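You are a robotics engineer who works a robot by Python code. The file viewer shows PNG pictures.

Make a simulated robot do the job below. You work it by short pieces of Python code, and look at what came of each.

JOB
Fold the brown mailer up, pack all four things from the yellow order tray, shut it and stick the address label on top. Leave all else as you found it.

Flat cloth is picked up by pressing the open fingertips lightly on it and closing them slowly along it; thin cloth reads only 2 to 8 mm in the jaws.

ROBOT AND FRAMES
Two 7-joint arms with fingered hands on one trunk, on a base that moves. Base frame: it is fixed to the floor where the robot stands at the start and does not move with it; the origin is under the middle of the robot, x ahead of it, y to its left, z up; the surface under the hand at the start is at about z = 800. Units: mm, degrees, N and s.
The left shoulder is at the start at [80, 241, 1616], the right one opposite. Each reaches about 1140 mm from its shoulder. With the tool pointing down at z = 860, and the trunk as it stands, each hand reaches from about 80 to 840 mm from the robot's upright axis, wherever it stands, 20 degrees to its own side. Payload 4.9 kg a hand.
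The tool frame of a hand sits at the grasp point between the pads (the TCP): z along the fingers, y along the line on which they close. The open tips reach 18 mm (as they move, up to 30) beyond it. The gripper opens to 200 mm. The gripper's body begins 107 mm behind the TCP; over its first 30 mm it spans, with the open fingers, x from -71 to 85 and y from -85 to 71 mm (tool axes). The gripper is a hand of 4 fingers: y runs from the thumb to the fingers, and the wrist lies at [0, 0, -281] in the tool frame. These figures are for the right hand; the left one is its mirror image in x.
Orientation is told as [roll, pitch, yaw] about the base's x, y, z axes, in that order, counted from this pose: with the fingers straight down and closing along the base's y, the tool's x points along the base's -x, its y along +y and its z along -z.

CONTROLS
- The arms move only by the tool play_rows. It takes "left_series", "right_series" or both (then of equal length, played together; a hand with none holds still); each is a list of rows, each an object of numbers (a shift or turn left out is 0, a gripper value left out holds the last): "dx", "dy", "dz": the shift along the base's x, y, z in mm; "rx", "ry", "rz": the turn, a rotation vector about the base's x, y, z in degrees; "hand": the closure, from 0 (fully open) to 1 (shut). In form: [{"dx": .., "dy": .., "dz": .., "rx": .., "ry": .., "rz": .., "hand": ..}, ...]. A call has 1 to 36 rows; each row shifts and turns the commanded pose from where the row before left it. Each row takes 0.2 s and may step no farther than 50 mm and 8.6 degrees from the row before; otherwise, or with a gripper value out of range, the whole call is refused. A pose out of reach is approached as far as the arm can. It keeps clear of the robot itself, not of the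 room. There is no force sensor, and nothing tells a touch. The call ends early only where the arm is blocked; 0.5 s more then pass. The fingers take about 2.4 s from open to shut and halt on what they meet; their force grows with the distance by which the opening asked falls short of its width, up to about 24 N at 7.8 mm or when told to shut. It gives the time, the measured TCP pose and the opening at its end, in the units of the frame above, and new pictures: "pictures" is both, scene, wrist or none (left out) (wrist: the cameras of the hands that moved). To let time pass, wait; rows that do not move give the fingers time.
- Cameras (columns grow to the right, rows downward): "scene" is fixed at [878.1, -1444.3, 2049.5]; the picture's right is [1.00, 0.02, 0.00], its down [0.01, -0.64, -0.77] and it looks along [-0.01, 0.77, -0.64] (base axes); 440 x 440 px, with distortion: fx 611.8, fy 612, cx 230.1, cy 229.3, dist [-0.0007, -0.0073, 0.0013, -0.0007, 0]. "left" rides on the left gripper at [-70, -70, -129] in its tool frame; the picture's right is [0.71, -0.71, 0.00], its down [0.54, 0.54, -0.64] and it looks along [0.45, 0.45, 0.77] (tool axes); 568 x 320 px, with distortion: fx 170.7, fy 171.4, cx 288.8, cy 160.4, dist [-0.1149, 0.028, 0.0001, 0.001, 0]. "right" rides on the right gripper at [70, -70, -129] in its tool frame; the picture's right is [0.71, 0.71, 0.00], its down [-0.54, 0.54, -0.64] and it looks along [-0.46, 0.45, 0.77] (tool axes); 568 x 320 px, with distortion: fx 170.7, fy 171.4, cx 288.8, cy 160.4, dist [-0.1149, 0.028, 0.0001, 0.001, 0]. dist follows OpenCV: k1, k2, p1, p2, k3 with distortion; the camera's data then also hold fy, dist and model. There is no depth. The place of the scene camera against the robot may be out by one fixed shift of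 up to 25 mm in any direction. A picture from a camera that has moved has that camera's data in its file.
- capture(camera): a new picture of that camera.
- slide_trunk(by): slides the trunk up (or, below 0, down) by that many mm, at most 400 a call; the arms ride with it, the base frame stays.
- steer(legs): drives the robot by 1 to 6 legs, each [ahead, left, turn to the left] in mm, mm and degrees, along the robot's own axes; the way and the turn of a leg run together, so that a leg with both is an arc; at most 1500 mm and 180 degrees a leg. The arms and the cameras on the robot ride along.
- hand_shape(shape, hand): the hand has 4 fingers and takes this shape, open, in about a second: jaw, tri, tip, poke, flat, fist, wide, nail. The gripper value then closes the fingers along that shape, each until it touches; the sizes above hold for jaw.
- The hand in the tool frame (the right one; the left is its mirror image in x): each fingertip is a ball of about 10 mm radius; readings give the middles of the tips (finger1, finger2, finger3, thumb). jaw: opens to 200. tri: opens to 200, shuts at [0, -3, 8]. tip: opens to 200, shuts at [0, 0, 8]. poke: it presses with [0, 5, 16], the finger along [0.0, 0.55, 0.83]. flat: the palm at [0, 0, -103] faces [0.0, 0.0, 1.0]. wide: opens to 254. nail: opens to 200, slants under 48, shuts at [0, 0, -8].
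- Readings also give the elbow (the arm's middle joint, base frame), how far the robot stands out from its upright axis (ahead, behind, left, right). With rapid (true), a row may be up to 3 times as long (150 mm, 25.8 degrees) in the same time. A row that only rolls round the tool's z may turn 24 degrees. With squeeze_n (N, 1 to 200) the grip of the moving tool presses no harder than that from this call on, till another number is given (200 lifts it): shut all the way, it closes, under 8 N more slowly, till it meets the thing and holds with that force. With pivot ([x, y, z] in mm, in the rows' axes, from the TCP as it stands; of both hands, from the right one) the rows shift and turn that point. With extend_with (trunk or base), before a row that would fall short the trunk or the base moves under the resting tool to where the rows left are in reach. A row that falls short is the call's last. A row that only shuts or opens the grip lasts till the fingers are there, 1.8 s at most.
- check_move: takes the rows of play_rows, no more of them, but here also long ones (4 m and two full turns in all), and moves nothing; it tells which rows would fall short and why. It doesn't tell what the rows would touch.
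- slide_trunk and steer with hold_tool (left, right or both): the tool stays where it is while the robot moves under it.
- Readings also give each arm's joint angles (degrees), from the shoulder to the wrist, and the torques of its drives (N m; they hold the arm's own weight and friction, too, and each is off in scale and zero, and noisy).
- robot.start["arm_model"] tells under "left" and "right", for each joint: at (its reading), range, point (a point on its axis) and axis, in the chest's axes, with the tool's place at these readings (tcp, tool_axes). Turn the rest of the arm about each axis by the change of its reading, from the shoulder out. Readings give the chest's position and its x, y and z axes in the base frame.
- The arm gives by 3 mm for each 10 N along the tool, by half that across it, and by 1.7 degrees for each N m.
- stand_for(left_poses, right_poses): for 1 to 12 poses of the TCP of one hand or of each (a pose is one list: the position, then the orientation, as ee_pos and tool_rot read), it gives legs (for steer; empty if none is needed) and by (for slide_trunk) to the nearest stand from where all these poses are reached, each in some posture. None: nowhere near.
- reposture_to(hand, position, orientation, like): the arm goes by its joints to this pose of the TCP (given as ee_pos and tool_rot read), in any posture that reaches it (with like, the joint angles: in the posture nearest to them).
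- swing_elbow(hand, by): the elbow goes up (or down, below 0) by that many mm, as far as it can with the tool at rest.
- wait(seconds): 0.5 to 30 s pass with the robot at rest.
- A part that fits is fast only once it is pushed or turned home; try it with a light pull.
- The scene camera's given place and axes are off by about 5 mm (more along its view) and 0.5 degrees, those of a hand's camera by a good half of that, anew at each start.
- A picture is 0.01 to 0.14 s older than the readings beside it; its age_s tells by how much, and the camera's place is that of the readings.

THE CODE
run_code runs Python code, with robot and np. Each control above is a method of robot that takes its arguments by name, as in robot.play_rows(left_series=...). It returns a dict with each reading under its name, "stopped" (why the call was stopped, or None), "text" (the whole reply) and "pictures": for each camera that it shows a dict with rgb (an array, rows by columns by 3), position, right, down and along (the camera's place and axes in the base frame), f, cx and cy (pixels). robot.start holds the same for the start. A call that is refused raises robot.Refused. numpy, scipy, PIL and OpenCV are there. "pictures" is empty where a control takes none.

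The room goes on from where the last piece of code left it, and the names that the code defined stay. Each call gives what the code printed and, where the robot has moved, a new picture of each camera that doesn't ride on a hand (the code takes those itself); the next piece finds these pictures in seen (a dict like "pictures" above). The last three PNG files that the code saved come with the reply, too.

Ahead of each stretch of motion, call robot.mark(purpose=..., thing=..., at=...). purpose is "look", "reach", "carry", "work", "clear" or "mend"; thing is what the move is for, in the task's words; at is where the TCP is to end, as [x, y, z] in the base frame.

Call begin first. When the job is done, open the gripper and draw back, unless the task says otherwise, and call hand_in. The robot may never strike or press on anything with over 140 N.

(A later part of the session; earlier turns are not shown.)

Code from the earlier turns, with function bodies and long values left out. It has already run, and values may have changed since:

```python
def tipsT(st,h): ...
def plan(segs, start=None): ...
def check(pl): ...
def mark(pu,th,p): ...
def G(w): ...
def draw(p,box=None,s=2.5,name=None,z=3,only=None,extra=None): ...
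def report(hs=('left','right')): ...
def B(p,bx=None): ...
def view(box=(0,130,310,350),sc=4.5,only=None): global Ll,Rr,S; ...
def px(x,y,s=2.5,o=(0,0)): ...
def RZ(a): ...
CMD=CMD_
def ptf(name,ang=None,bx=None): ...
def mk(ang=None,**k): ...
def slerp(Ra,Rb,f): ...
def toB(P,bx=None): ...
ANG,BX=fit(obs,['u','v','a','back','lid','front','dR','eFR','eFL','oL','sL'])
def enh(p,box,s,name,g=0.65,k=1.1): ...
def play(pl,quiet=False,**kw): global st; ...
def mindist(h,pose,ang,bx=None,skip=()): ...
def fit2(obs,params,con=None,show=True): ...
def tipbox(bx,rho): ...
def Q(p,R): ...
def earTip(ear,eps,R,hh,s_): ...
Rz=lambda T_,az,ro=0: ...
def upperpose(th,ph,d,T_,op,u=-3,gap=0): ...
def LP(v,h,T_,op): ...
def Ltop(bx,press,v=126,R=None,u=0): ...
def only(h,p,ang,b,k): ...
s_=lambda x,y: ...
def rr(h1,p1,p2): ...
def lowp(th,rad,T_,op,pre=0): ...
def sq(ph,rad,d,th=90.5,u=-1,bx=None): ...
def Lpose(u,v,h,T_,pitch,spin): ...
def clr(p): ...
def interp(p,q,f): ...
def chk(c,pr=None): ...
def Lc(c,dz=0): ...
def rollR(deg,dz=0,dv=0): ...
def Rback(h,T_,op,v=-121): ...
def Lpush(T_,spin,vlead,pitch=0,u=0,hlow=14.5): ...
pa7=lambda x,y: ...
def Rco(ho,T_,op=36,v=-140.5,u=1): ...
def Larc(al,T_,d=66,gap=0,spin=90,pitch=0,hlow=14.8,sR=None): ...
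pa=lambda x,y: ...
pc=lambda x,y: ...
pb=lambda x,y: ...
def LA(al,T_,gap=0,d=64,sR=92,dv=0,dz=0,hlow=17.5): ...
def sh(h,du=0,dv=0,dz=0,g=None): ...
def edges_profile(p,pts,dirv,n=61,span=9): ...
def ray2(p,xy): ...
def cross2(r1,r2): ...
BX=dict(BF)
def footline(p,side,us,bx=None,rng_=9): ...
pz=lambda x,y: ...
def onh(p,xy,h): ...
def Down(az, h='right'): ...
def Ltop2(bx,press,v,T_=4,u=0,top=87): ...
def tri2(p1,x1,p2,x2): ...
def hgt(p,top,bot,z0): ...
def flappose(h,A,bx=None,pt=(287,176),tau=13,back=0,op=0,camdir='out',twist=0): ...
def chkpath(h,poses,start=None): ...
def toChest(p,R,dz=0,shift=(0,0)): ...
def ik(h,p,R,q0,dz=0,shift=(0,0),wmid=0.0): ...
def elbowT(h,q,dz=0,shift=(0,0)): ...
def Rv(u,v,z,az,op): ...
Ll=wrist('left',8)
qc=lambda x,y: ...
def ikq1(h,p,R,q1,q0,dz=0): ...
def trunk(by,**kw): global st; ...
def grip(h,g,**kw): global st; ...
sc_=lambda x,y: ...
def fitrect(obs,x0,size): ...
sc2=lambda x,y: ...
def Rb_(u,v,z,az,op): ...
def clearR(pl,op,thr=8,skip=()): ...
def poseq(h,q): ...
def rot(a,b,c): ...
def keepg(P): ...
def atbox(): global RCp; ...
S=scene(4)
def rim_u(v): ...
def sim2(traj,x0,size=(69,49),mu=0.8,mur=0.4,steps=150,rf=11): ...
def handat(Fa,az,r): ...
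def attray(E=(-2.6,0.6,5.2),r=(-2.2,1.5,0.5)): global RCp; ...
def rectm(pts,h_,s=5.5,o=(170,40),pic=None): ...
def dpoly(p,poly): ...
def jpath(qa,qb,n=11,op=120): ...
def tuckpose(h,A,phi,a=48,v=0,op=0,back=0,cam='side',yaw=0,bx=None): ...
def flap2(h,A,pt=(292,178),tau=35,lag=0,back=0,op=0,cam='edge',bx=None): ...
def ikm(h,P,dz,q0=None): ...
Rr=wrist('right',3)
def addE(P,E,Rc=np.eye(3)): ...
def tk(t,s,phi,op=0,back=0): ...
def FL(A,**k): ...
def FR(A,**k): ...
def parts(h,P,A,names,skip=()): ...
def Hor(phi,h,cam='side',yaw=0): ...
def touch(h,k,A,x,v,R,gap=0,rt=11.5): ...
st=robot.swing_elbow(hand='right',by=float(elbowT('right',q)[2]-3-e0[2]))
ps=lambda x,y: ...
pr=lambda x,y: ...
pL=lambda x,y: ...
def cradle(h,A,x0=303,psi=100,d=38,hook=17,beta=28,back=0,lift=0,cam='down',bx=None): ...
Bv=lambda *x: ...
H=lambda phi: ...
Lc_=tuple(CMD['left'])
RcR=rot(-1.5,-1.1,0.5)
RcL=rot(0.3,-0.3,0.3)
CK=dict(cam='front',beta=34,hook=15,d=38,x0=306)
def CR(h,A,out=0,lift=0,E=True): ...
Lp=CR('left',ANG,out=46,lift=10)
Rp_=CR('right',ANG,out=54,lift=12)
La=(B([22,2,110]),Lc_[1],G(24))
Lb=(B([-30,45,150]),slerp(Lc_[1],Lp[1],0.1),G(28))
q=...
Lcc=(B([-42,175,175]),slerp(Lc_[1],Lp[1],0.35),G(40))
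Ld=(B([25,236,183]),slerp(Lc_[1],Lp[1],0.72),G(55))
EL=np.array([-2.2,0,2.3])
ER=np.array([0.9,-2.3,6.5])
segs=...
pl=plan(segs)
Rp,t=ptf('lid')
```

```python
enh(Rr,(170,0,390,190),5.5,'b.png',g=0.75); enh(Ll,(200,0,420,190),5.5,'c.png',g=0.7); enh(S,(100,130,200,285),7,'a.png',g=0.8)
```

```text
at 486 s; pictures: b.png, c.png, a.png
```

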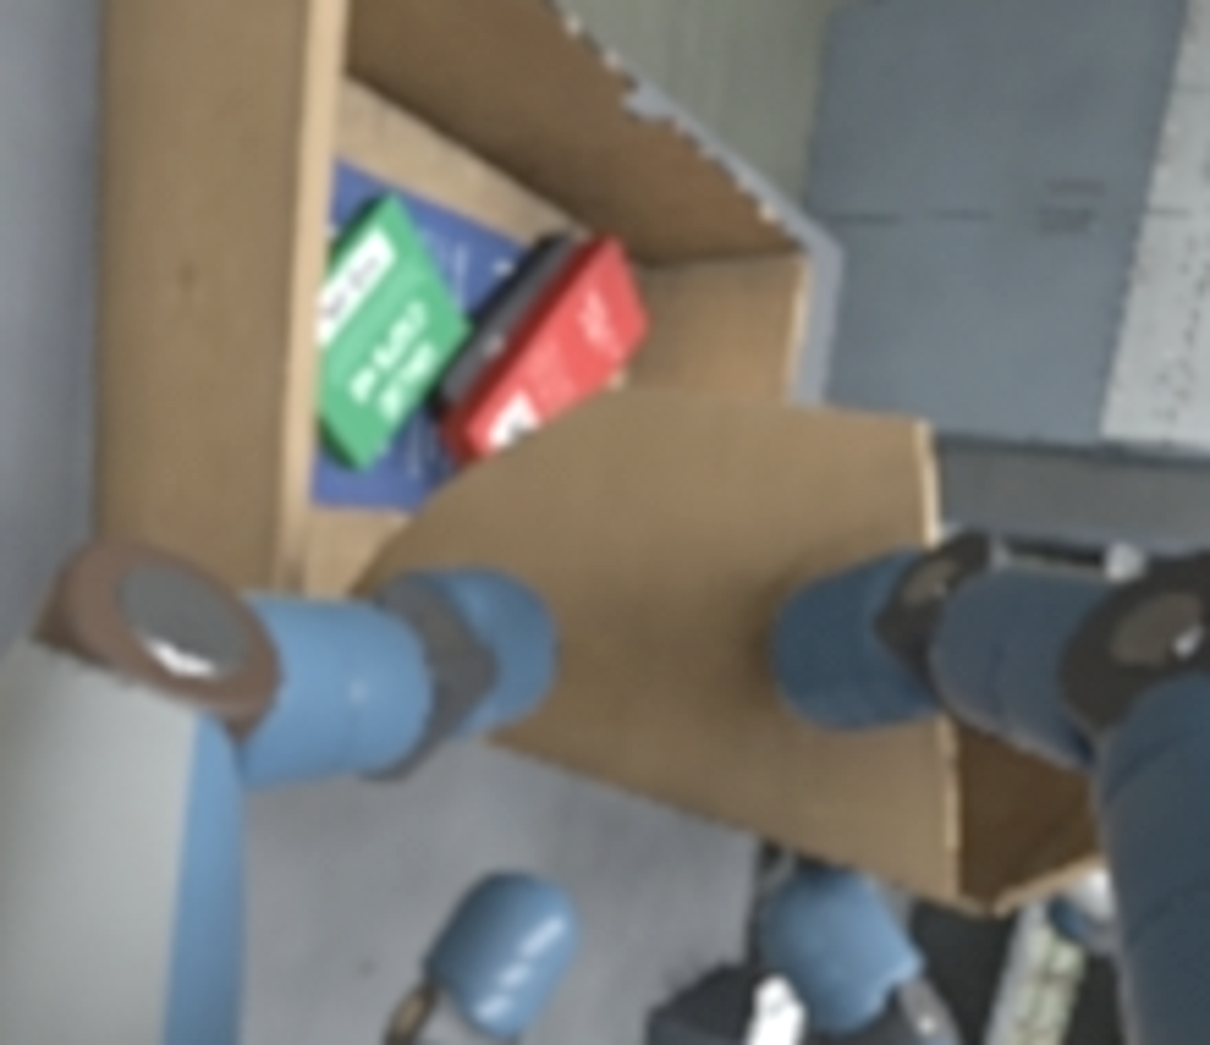

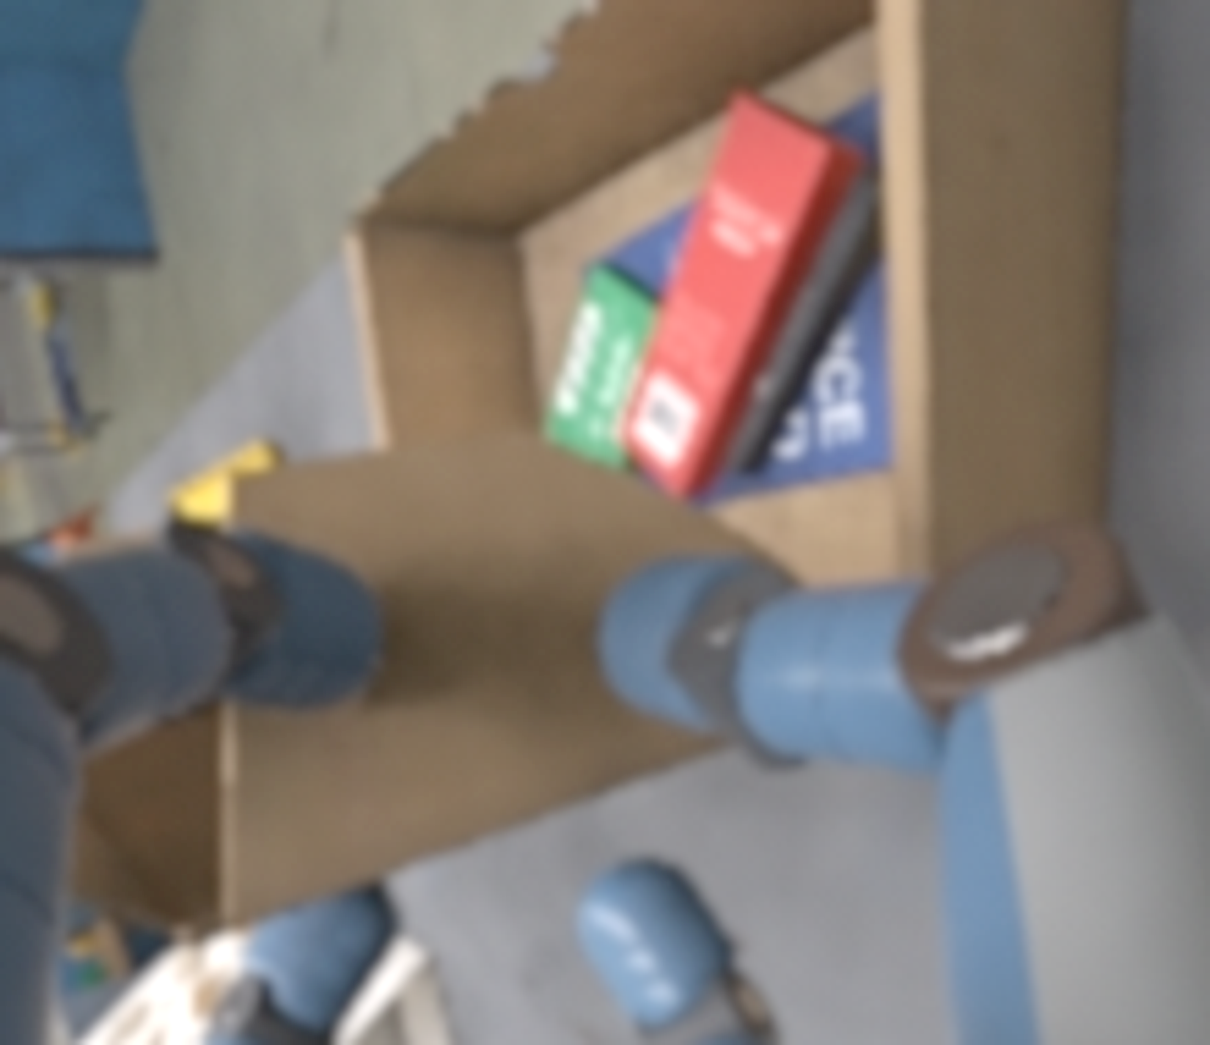

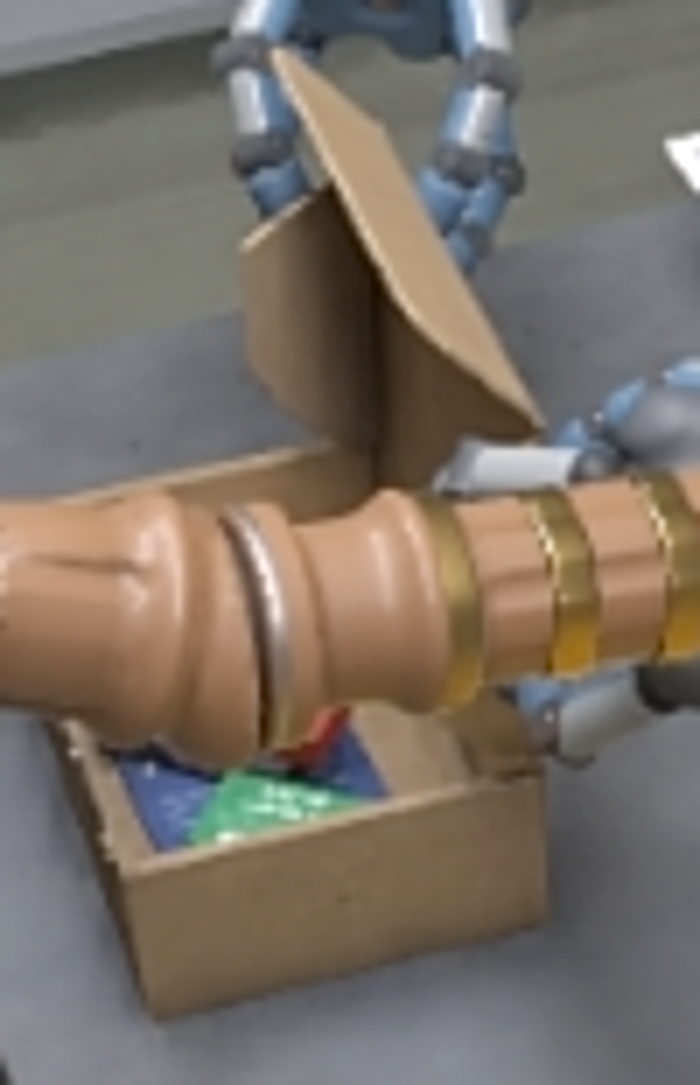

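```python
pr=lambda x,y: px(x,y,5.5,(170,0)); pL=lambda x,y: px(x,y,5.5,(200,0)); ps=lambda x,y: px(x,y,7,(100,130))
ob=[(S,'oR',[(87,-131)],ps(548,922)),(S,'oR',[(-87,-131)],ps(153,1022)),(S,'oR',[(-87,-212.5)],ps(119,880)),
(Rr,'oR',[(-87,-131),(87,-131)],pr(105,50)),(Rr,'oR',[(-87,-131),(87,-131)],pr(95,500)),(Rr,'oL',[(-87,212.5)],pr(803,254)),
(Ll,'oL',[(-87,131),(87,131)],pL(1125,50)),(Ll,'oL',[(-87,131),(87,131)],pL(1112,500)),(Ll,'oR',[(-87,-212.5)],pL(352,232)),(Ll,'base',[(-85,-121)],pL(520,236))]
a,b=fit2(ob,['u','v','a']); BX.update(b)
ob=[(Rr,'dR',[(305,-194)],pr(924,422)),(Rr,'dR',[(326,-120)],pr(957,895)),(Rr,'dR',[(242,-194)],pr(615,388)),(Ll,'dL',[(305,194)],pL(235,478)),(Ll,'dL',[(326,120)],pL(228,918)),(Ll,'dL',[(242,194)],pL(535,435)),(S,'dL',[(305,194)],ps(243,250)),(S,'dL',[(242,194)],ps(247,368)),(S,'tuck',[(409,110)],ps(278,50)),(S,'lid',[(336,119)],ps(383,127)),(S,'lid',[(336,-119)],ps(543,425))]
a,b=fit2(ob,['lid','tuck','dL','dR']); ANG.update(a)
Rp,t=ptf('lid')
for h in ('left','right'): print([np.round((x-t)@Rp,1) for x in tipsT(st,h)])
draw(Rr,(170,0,390,190),5.5,'b.png',z=1.5); draw(Ll,(200,0,420,190),5.5,'c.png',z=1.5)
```

```text
{'u': -97.1, 'v': 44.6, 'a': -2.5} res [ 0.4  0.1  0.2 -0.1  0.4  0.4 -0.2 -0.7 -0.9 -0.9  0.3  1.3  0.3 -0.1 -0.3 -0.3  0.1  0.1 -0.3  1.2 -0.3 -0.3]
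{'lid': 2.6, 'tuck': 38.8, 'dL': 114.0, 'dR': 94.0} res [-0.2 -0.3 -0.9 -5.4  1.6 -1.1 -0.8 -0.9 -1.1 -0.2  0.3 -0.8  7.2  2.1 -0.2 -1.5  0.6 -0.4  0.3  0.1  0.2 -0.3  0.  -0.1  1.6  0.2  1.   0.1  0.9
  1.4 -0.1  0.3  0.4]
[array([306.9, 119.2,  38.2]), array([304.2,  98.5, -14.1]), array([258.5, 127.3, -23.5]), array([260.4, 147. ,  27.3])]
[array([ 307.4, -133.1,   35.7]), array([ 306.6, -109.4,  -15.5]), array([ 259. , -139.2,  -25.3]), array([ 260.4, -160.2,   27. ])]
at 486 s; pictures: b.png, c.png
```

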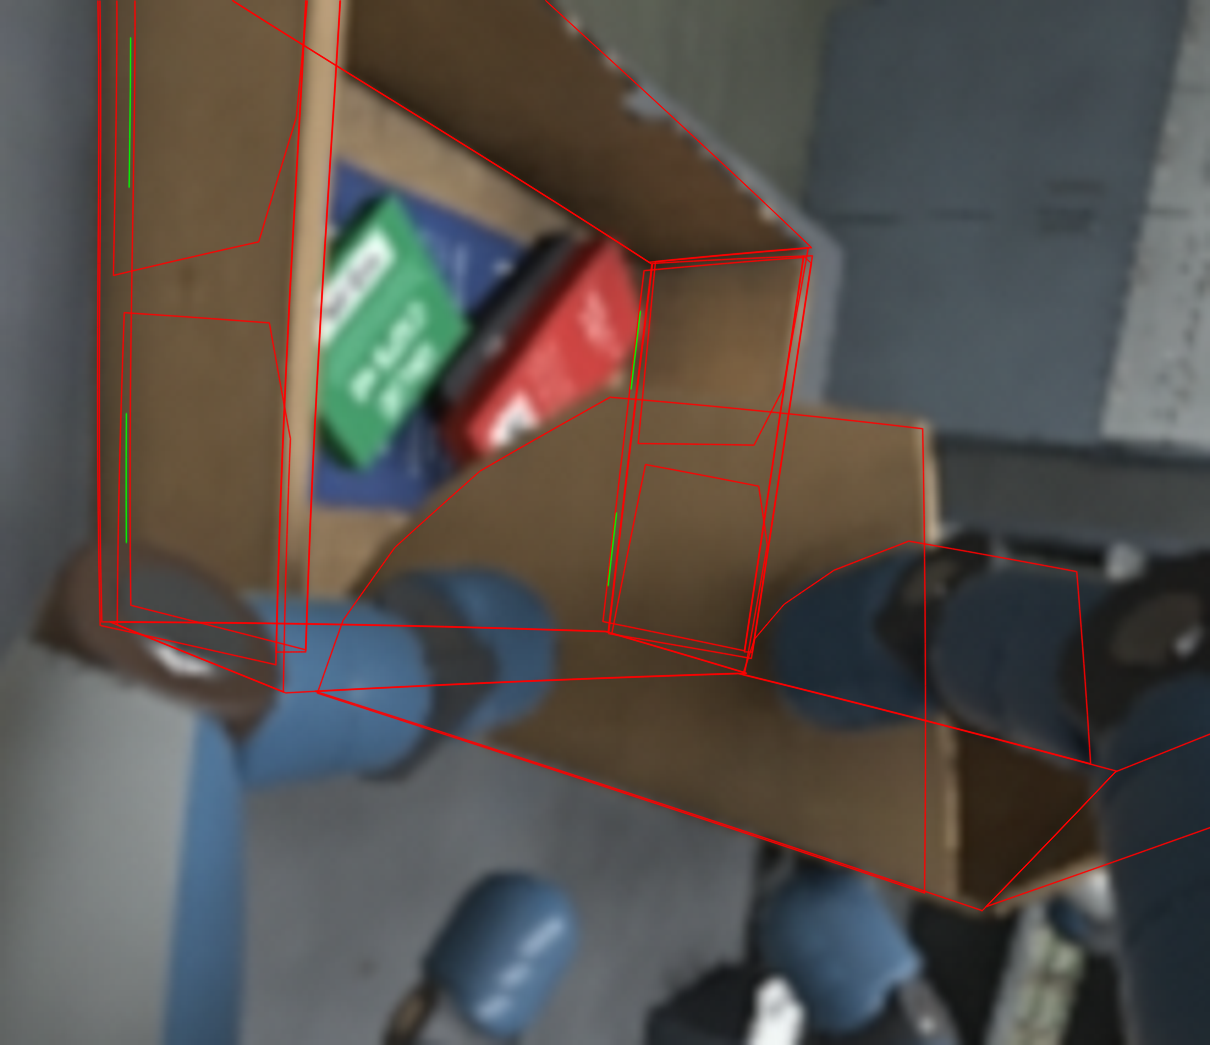

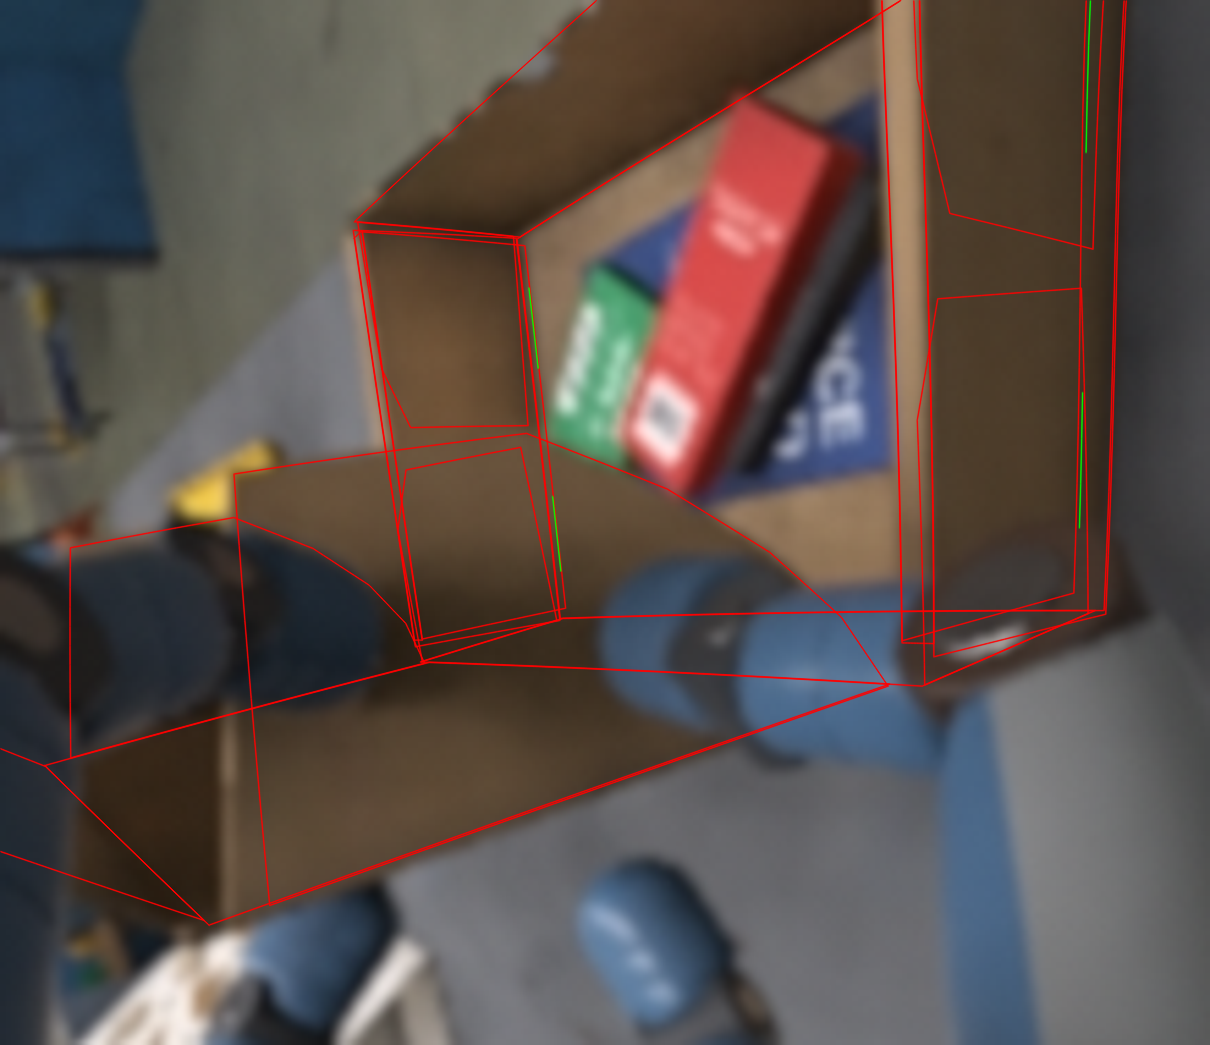

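```python
E_={'left':EL,'right':ER}
Rp0,t0=ptf('lid')
REL={h:(Rp0.T@(CMD[h][0]-E_[h]-t0),Rp0.T@CMD[h][1],CMD[h][2]) for h in CMD}
def rel(h,A,d=(0,0,0)):
    Rp,t=ptf('lid',A); s=1 if h=='left' else -1
    return (Rp@(REL[h][0]+np.array([d[0],s*d[1],d[2]]))+t+E_[h],Rp@REL[h][1],REL[h][2])
dl=(-1.5,0.5,0); dr=(-1.5,-3,0)
segs=[dict(left=rel('left',ANG,(-1.5,0,0)),right=rel('right',ANG,(-1.5,-1,0)))]+[dict(left=rel('left',mk(back=bk,lid=l),dl),right=rel('right',mk(back=bk,lid=l),dr),v=9) for bk,l in ((85,5),(85.5,11),(86,18))]
pl=plan(segs); print(len(pl['left']))
mark('work','mailer lid with its dust flaps',segs[-1]['left'][0])
play(pl,quiet=True); report()
ANG.update(back=86,lid=18,dR=98,dL=112)
view((100,140,200,290),7); draw(Rr,(150,0,390,190),5,'b.png',z=1.5); draw(Ll,(200,0,440,190),5,'c.png',z=1.5)
```

```text
6
left pos [-29.6 170.3 198. ] err [ 1.8 -1.2 -1.3] rot [-0.6  0.1 -0.3] w 59.4 F [-0.  -1.5 -1. ] 
   q [25.1, 14.9, -10.9, 73.4, 50.7, -112.5, -80.2] tips [[-39.9, 0.1, 9.6], [1.1, 38.4, 7.9], [39.1, 0.1, 7.3], [0.6, -38.4, 7.9]]
right pos [-41.8 -95.3 198. ] err [-1.8  2.7 -5.5] rot [1.6 1.2 0.1] w 59.1 F [ 0.4  1.5 -0.6] 
   q [25.7, 9.0, -23.3, 81.7, 55.1, -101.6, -67.5] tips [[41.0, -0.3, 8.3], [0.3, 40.4, 8.5], [-39.8, -0.1, 8.2], [-0.3, -40.3, 8.7]]
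at 488 s; pictures: scene, a.png, b.png, c.png
```

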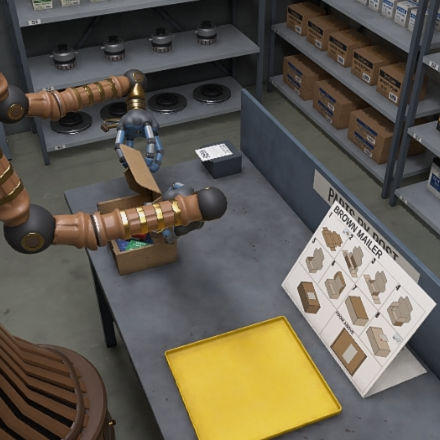

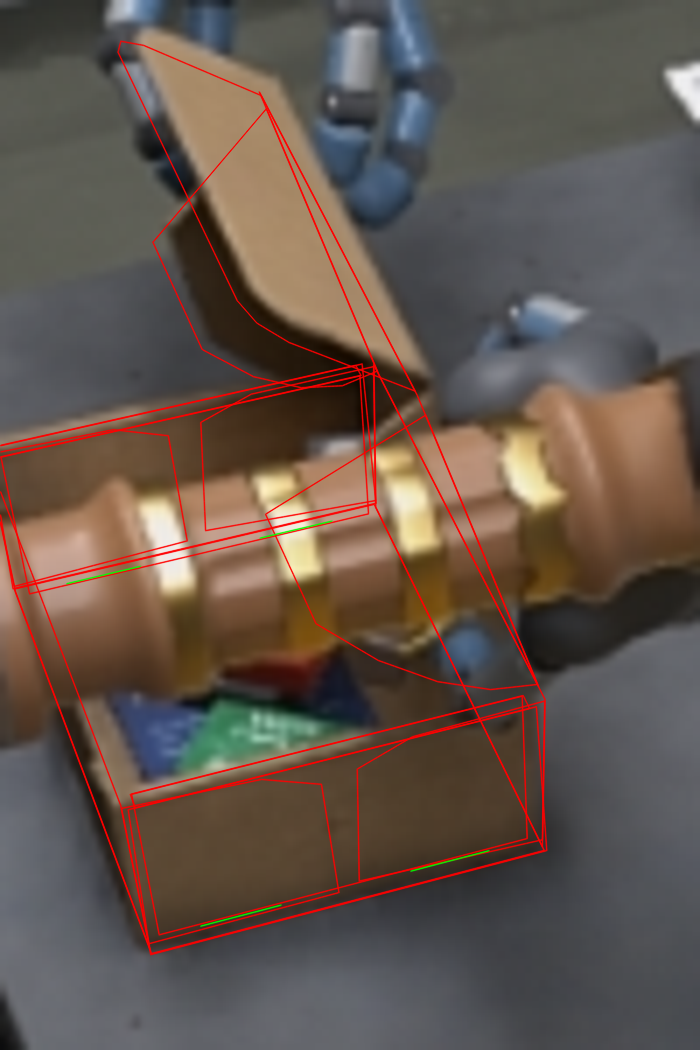

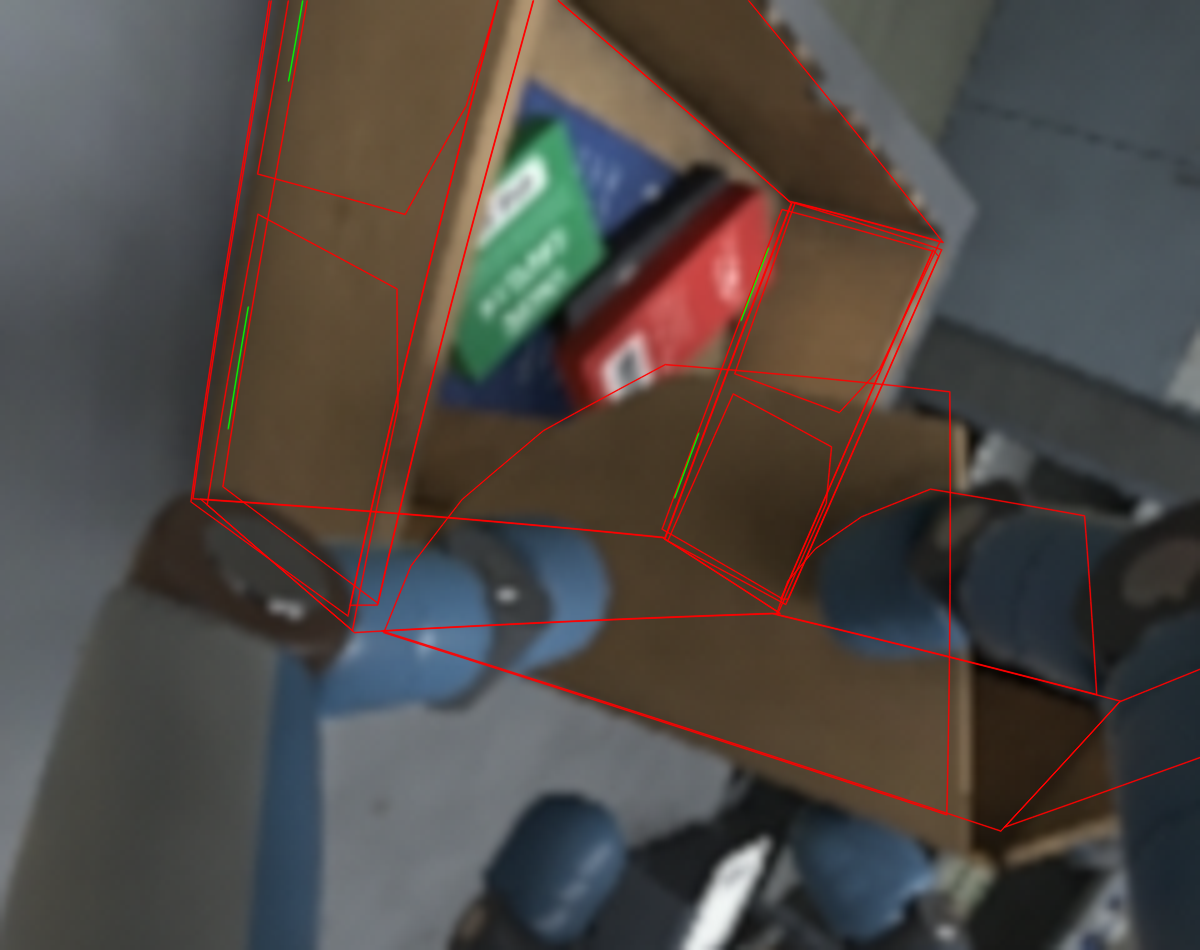

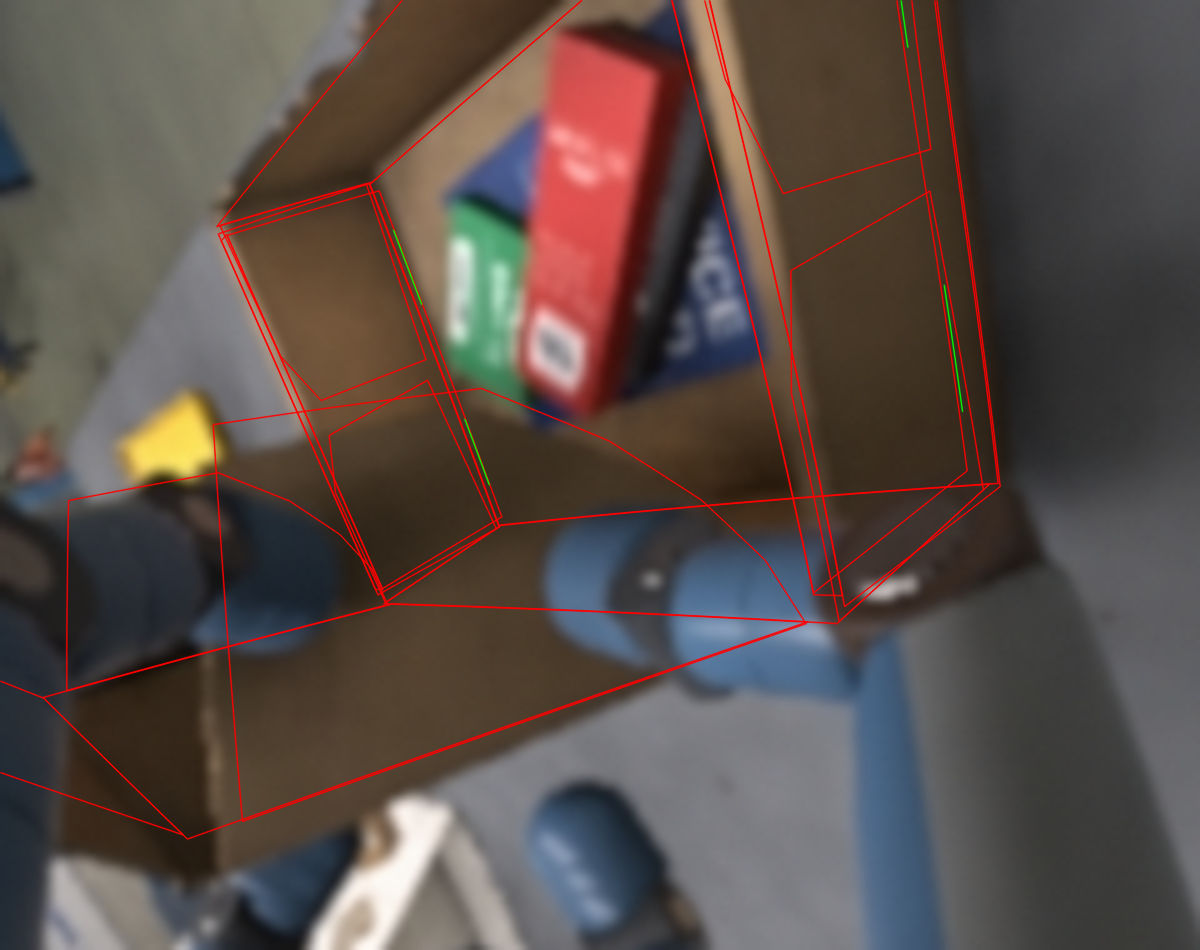

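```python
dl=(-1.5,2.5,0); dr=(-1.5,-3.5,0)
segs=[dict(left=rel('left',mk(back=86,lid=l),dl),right=rel('right',mk(back=86,lid=l),dr),v=10) for l in (26,34,41,48,54)]
pl=plan(segs); print(len(pl['left']))
t=[chkpath(h,[s[h] for s in segs]) for h in ('left','right')]; print(t)
if all('every' in x for x in t):
    mark('work','mailer lid with its dust flaps',segs[-1]['left'][0])
    play(pl,quiet=True); report()
    ANG.update(back=86,lid=51,dR=98,dL=107); BX['v']=47.5
    view((70,160,200,290),7); draw(Rr,(130,0,390,190),4.5,'b.png',z=1.5); draw(Ll,(200,0,460,190),4.5,'c.png',z=1.5)
```

```text
10
['every row is in reach\nleft ', 'every row is in reach\nright ']
left pos [-91.  175.2 159.8] err [ 1.5 -1.  -0.5] rot [-0.   0.1 -0.6] w 59.8 F [-0.1 -0.9 -1.3] 
   q [31.4, -5.4, -5.9, 91.6, 51.1, -98.0, -115.4] tips [[-40.4, 0.2, 7.7], [-0.1, 38.9, 7.5], [39.1, 0.1, 7.3], [0.6, -38.4, 7.9]]
right pos [-100.9  -94.9  158.4] err [ 0.2 -0.1 -6. ] rot [1.1 1.1 0.7] w 58.9 F [-0.5  1.4 -1.3] 
   q [31.8, -14.0, -18.1, 98.7, 48.5, -84.7, -105.9] tips [[40.5, 0.0, 7.7], [0.3, 40.4, 8.5], [-39.8, -0.1, 8.2], [-0.3, -40.3, 8.7]]
at 490 s; pictures: scene, a.png, b.png, c.png
```

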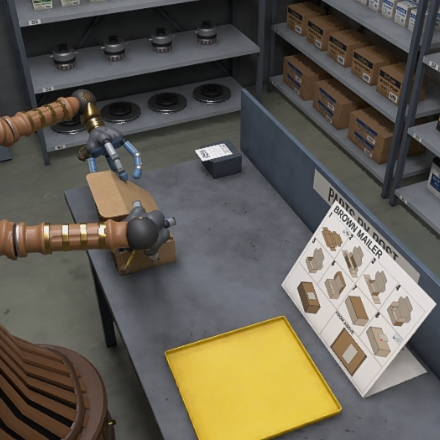

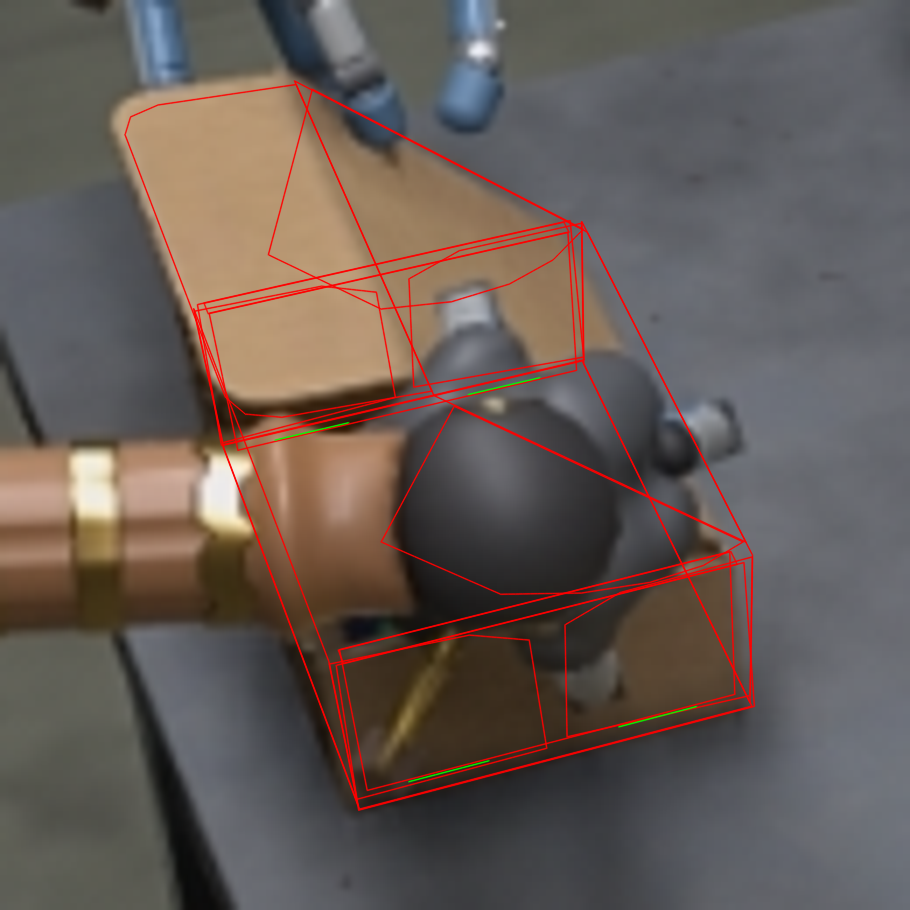

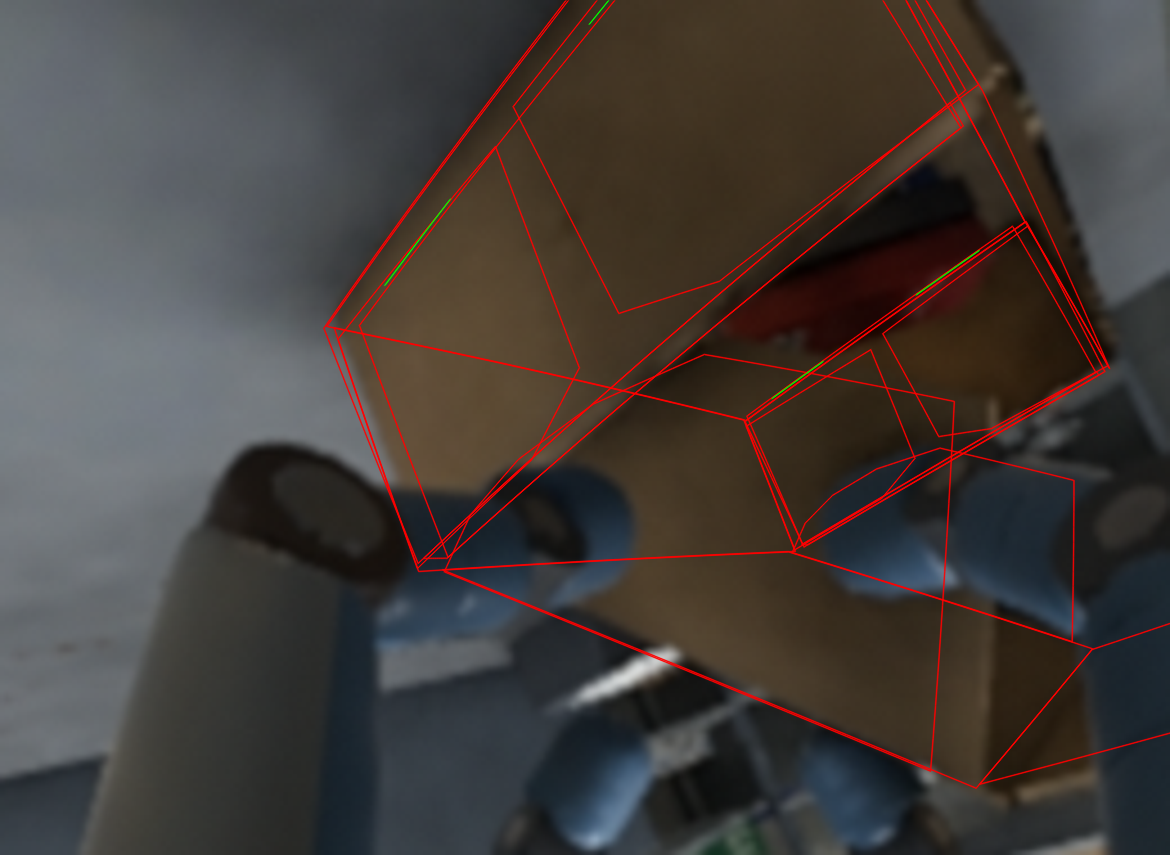

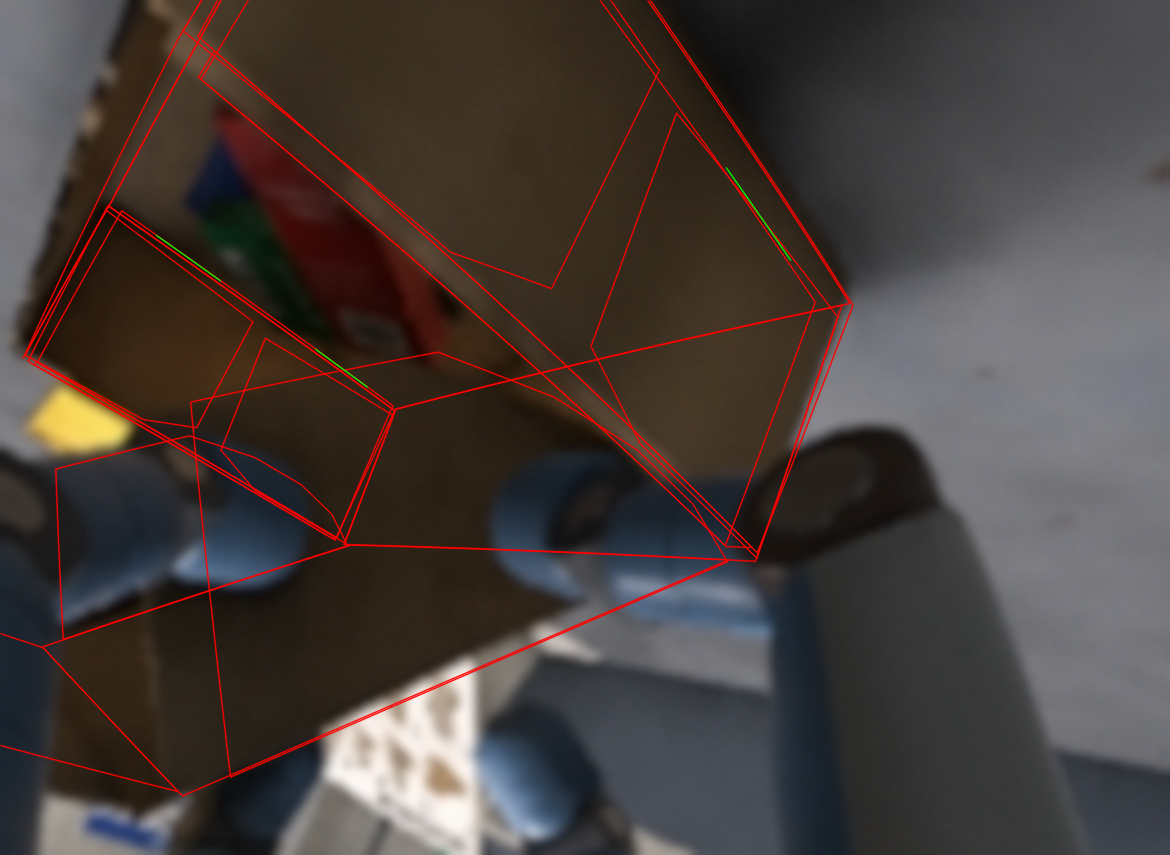

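```python
pr=lambda x,y: px(x,y,4.5,(130,0)); pL=lambda x,y: px(x,y,4.5,(200,0)); ps=lambda x,y: px(x,y,7,(70,160))
ob=[(S,'oR',[(87,-131)],ps(738,708)),(S,'oR',[(-87,-131)],ps(343,808)),(Rr,'oR',[(87,-131)],pr(340,322)),(Rr,'oR',[(-87,-212.5)],pr(988,72)),(Rr,'oL',[(-87,212.5)],pr(1118,366)),
(Ll,'oL',[(87,131)],pL(850,283)),(Ll,'oL',[(-87,212.5)],pL(160,8)),(Ll,'oR',[(-87,-212.5)],pL(22,345))]
a,b=fit2(ob,['u','v','a']); BX.update(b)
ob=[(S,'lid',[(336,119)],ps(287,72)),(S,'tuck',[(409,110)],ps(117,104)),(S,'tuck',[(409,-110)],ps(228,398)),(Rr,'lid',[(336,-119)],pr(1003,800)),(Ll,'lid',[(336,119)],pL(140,810)),(Rr,'dR',[(305,-194)],pr(995,400))]
a,b=fit2(ob,['lid','tuck','dR']); ANG.update(a)
Rp,t=ptf('lid'); nl=-Rp[:,2]
for h in ('left','right'): print([np.round((x-t)@Rp,1) for x in tipsT(st,h)])
Bv=lambda *x: RZ(BX['a'])@np.array(x,float)
Rc=tuple(CMD['right']); Lc_=tuple(CMD['left'])
ER2=np.array([1.0,-2.5,6.0]); RcR2=rot(-0.3,-1.6,0.6)
Rt=addE(touch('right','lid',ANG,168+72,-45,Hor(98,'right'),gap=8),ER2,RcR2)
L1=(Lc_[0]+Bv(0,11,0),Lc_[1],Lc_[2]); R1=(Rc[0]+Bv(0,-7,0),Rc[1],Rc[2]); R2=(Rc[0]+Bv(0,-20,0)+nl*14,Rc[1],G(55))
R3=(B([55,-130,200]),slerp(Rc[1],Rt[1],0.55),G(15)); R4=(Rt[0]+nl*16+Bv(0,-18,0),slerp(Rc[1],Rt[1],0.93),1.0)
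segs=[dict(left=L1,right=R1,n=2),dict(right=R2,v=12),dict(right=R3,v=30),dict(right=R4,v=30),dict(right=Rt,v=14)]
pl=plan(segs); q=np.array(st['right_joint angles']); A2=mk(dL=91,dR=91)
for i,p in enumerate(pl['right']):
    q,e=ik('right',p[0],p[1],q); pp=(p[0]-ER2,p[1],p[2]); print(i,np.round(toB(pp[0])),mindist('right',pp,A2,BX),rr(0,L1,pp)[0],np.round(q),round(e))
check(pl)
```

```text
{'u': -102.5, 'v': 49.2, 'a': -2.0} res [ 0.3 -0.5 -0.4 -0.5 -0.2 -0.3 -0.6  0.3 -0.4  0.2  0.1  0.1 -0.5  0.1  0.2 -0.3 -0.6  0.2  1.   0.2 -0.4 -1.9  0.1  0.1]
{'lid': 49.9, 'tuck': 36.1, 'dR': 100.8} res [-0.4  0.5  0.6  0.1 -0.1 -0.2 -0.4 -0.7 -0.9 -2.2  1.1 -1.5  2.8  1.4  2.8 -0.1 -0.7 -3. ]
[array([300.5, 116.5,  40.8]), array([301.4,  96. , -11.2]), array([255.9, 124.1, -24.5]), array([253.9, 144.4,  26. ])]
[array([ 299.8, -133.6,   42.1]), array([ 300.6, -111.9,  -10.6]), array([ 254.1, -142.4,  -23.3]), array([ 252.3, -163. ,   29.1])]
0 [   5. -145.  158.] (-1.1, 'f2tip', 'lid') 199.0 [  32.  -14.  -18.  100.   47.  -84. -105.] 0
1 [   5. -148.  158.] (-1.1, 'f2tip', 'lid') 202.5 [  32.  -14.  -18.  100.   47.  -84. -106.] 0
2 [  10. -155.  163.] (6.0, 'f2tip', 'lid') 209.8 [  32.  -14.  -18.  100.   48.  -85. -105.] 0
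3 [  15. -161.  168.] (14.8, 'f2tip', 'lid') 217.3 [  32.  -13.  -17.  100.   48.  -86. -105.] 0
4 [  23. -155.  174.] (15.9, 'f2tip', 'lid') 211.8 [  30.  -10.  -20.  101.   43.  -88. -103.] 0
5 [  31. -148.  179.] (13.7, 'f1tip', 'dR') 207.1 [  27.   -7.  -22.  102.   38.  -91. -102.] 0
6 [  38. -141.  184.] (12.0, 'f1tip', 'dR') 201.1 [  25.   -4.  -24.  102.   34.  -94. -101.] 0
7 [  46. -134.  189.] (16.8, 'f1tip', 'dR') 195.7 [  23.   -0.  -27.  101.   30.  -96. -100.] 0
8 [  54. -128.  194.] (25.2, 'f1tip', 'lid') 190.1 [  20.    3.  -29.  100.   26.  -99. -100.] 0
9 [  59. -111.  187.] (23.0, 'f12', 'lid') 170.3 [  17.    6.  -32.   97.   23. -100.  -99.] 0
10 [ 64. -95. 181.] (23.3, 'f11', 'lid') 150.6 [  14.   10.  -35.   94.   21. -101.  -98.] 0
11 [ 69. -79. 174.] (24.0, 'f1tip', 'lid') 131.1 [  11.   13.  -37.   90.   19. -101.  -97.] 0
12 [ 74. -63. 167.] (23.5, 'f1tip', 'lid') 111.9 [   7.   17.  -39.   85.   18. -102.  -97.] 0
13 [ 68. -54. 162.] (15.9, 'f1tip', 'lid') 99.7 [   5.   18.  -40.   84.   17. -102.  -96.] 0
14 [ 63. -45. 156.] (8.1, 'f2tip', 'lid') 87.9 [   4.   19.  -41.   82.   16. -102.  -96.] 0
left 15 rows: every row is in reach
left fingertips at the last pose, as now bent (base frame): [[509.0, 105.0, 946.0], [549.0, 100.0, 984.0], [577.0, 142.0, 962.0], [538.0, 148.0, 924.0]]
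right 15 rows: every row is in reach
right fingertips at the last pose, as now bent (base frame): [[646.0, -56.0, 953.0], [624.0, -4.0, 952.0], [676.0, 17.0, 944.0], [698.0, -35.0, 945.0]]
at 490 s; pictures: scene
```

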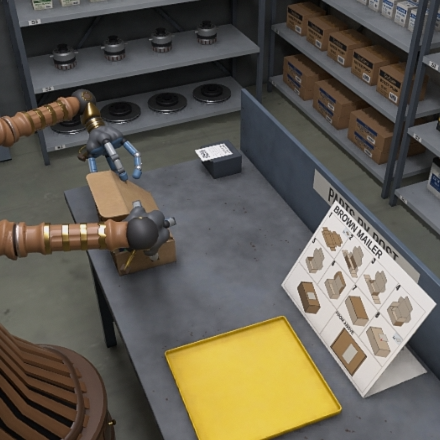

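```python
L1=(Lc_[0]+Bv(0,14,0),Lc_[1],Lc_[2]); R1=(Rc[0]+Bv(0,-7,0)+nl*2,Rc[1],Rc[2]); R2=(Rc[0]+Bv(0,-22,0)+nl*18,Rc[1],G(56))
R3=(B([55,-138,206]),slerp(Rc[1],Rt[1],0.55),G(25))
segs=[dict(left=L1,right=R1,n=2),dict(right=R2,v=12),dict(right=R3,v=30),dict(right=R4,v=30),dict(right=Rt,v=14)]
pl=plan(segs); print([mindist('right',(p[0]-ER2,p[1],p[2]),A2,BX)[0] for p in pl['right']])
mark('reach','top of the mailer lid',Rt[0])
play(pl,quiet=True); report()
ANG.update(dL=91,dR=91)
Rp,t=ptf('lid')
for h in ('left','right'): print([np.round((x-t)@Rp,1) for x in tipsT(st,h)])
view((70,150,200,290),7); draw(Ll,(200,0,460,190),4.5,'c.png',z=1.5)
```

```text
[-0.1, 0.9, 9.3, 19.3, 20.1, 18.2, 18.4, 22.7, 30.3, 24.6, 24.6, 25.0, 23.5, 15.9, 8.1]
left pos [-90.  189.  159.7] err [ 2.  -1.2 -0.6] rot [-0.2  0.3 -0.5] w 59.9 F [-0.6  0.1 -1.4] 
   q [32.0, -4.7, -4.9, 91.0, 51.0, -99.3, -116.2] tips [[-40.4, 0.2, 7.7], [0.3, 40.0, 7.8], [39.1, 0.1, 7.3], [0.6, -38.4, 7.9]]
right pos [-41.    1.4 157.4] err [-0.7  1.8 -4.5] rot [ 0.   1.7 -0.8] w 0.0 F [-0.2 -0.1 -0.4] 
   q [2.8, 18.4, -40.1, 82.0, 16.7, -102.4, -95.2] tips [[9.4, 0.5, 8.6], [0.2, 10.4, 9.4], [-9.1, 1.2, 8.4], [-0.4, -8.8, 9.4]]
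[array([300.2, 130.2,  40.4]), array([301.2, 109.1, -12.4]), array([255.4, 138.1, -24.8]), array([253.5, 158.1,  25.9])]
[array([240.7, -52. , -20.8]), array([240.5, -38.5, -19.8]), array([230.6, -38.4, -28.3]), array([229.3, -51.7, -28.1])]
at 495 s; pictures: scene, a.png, b.png, c.png
```

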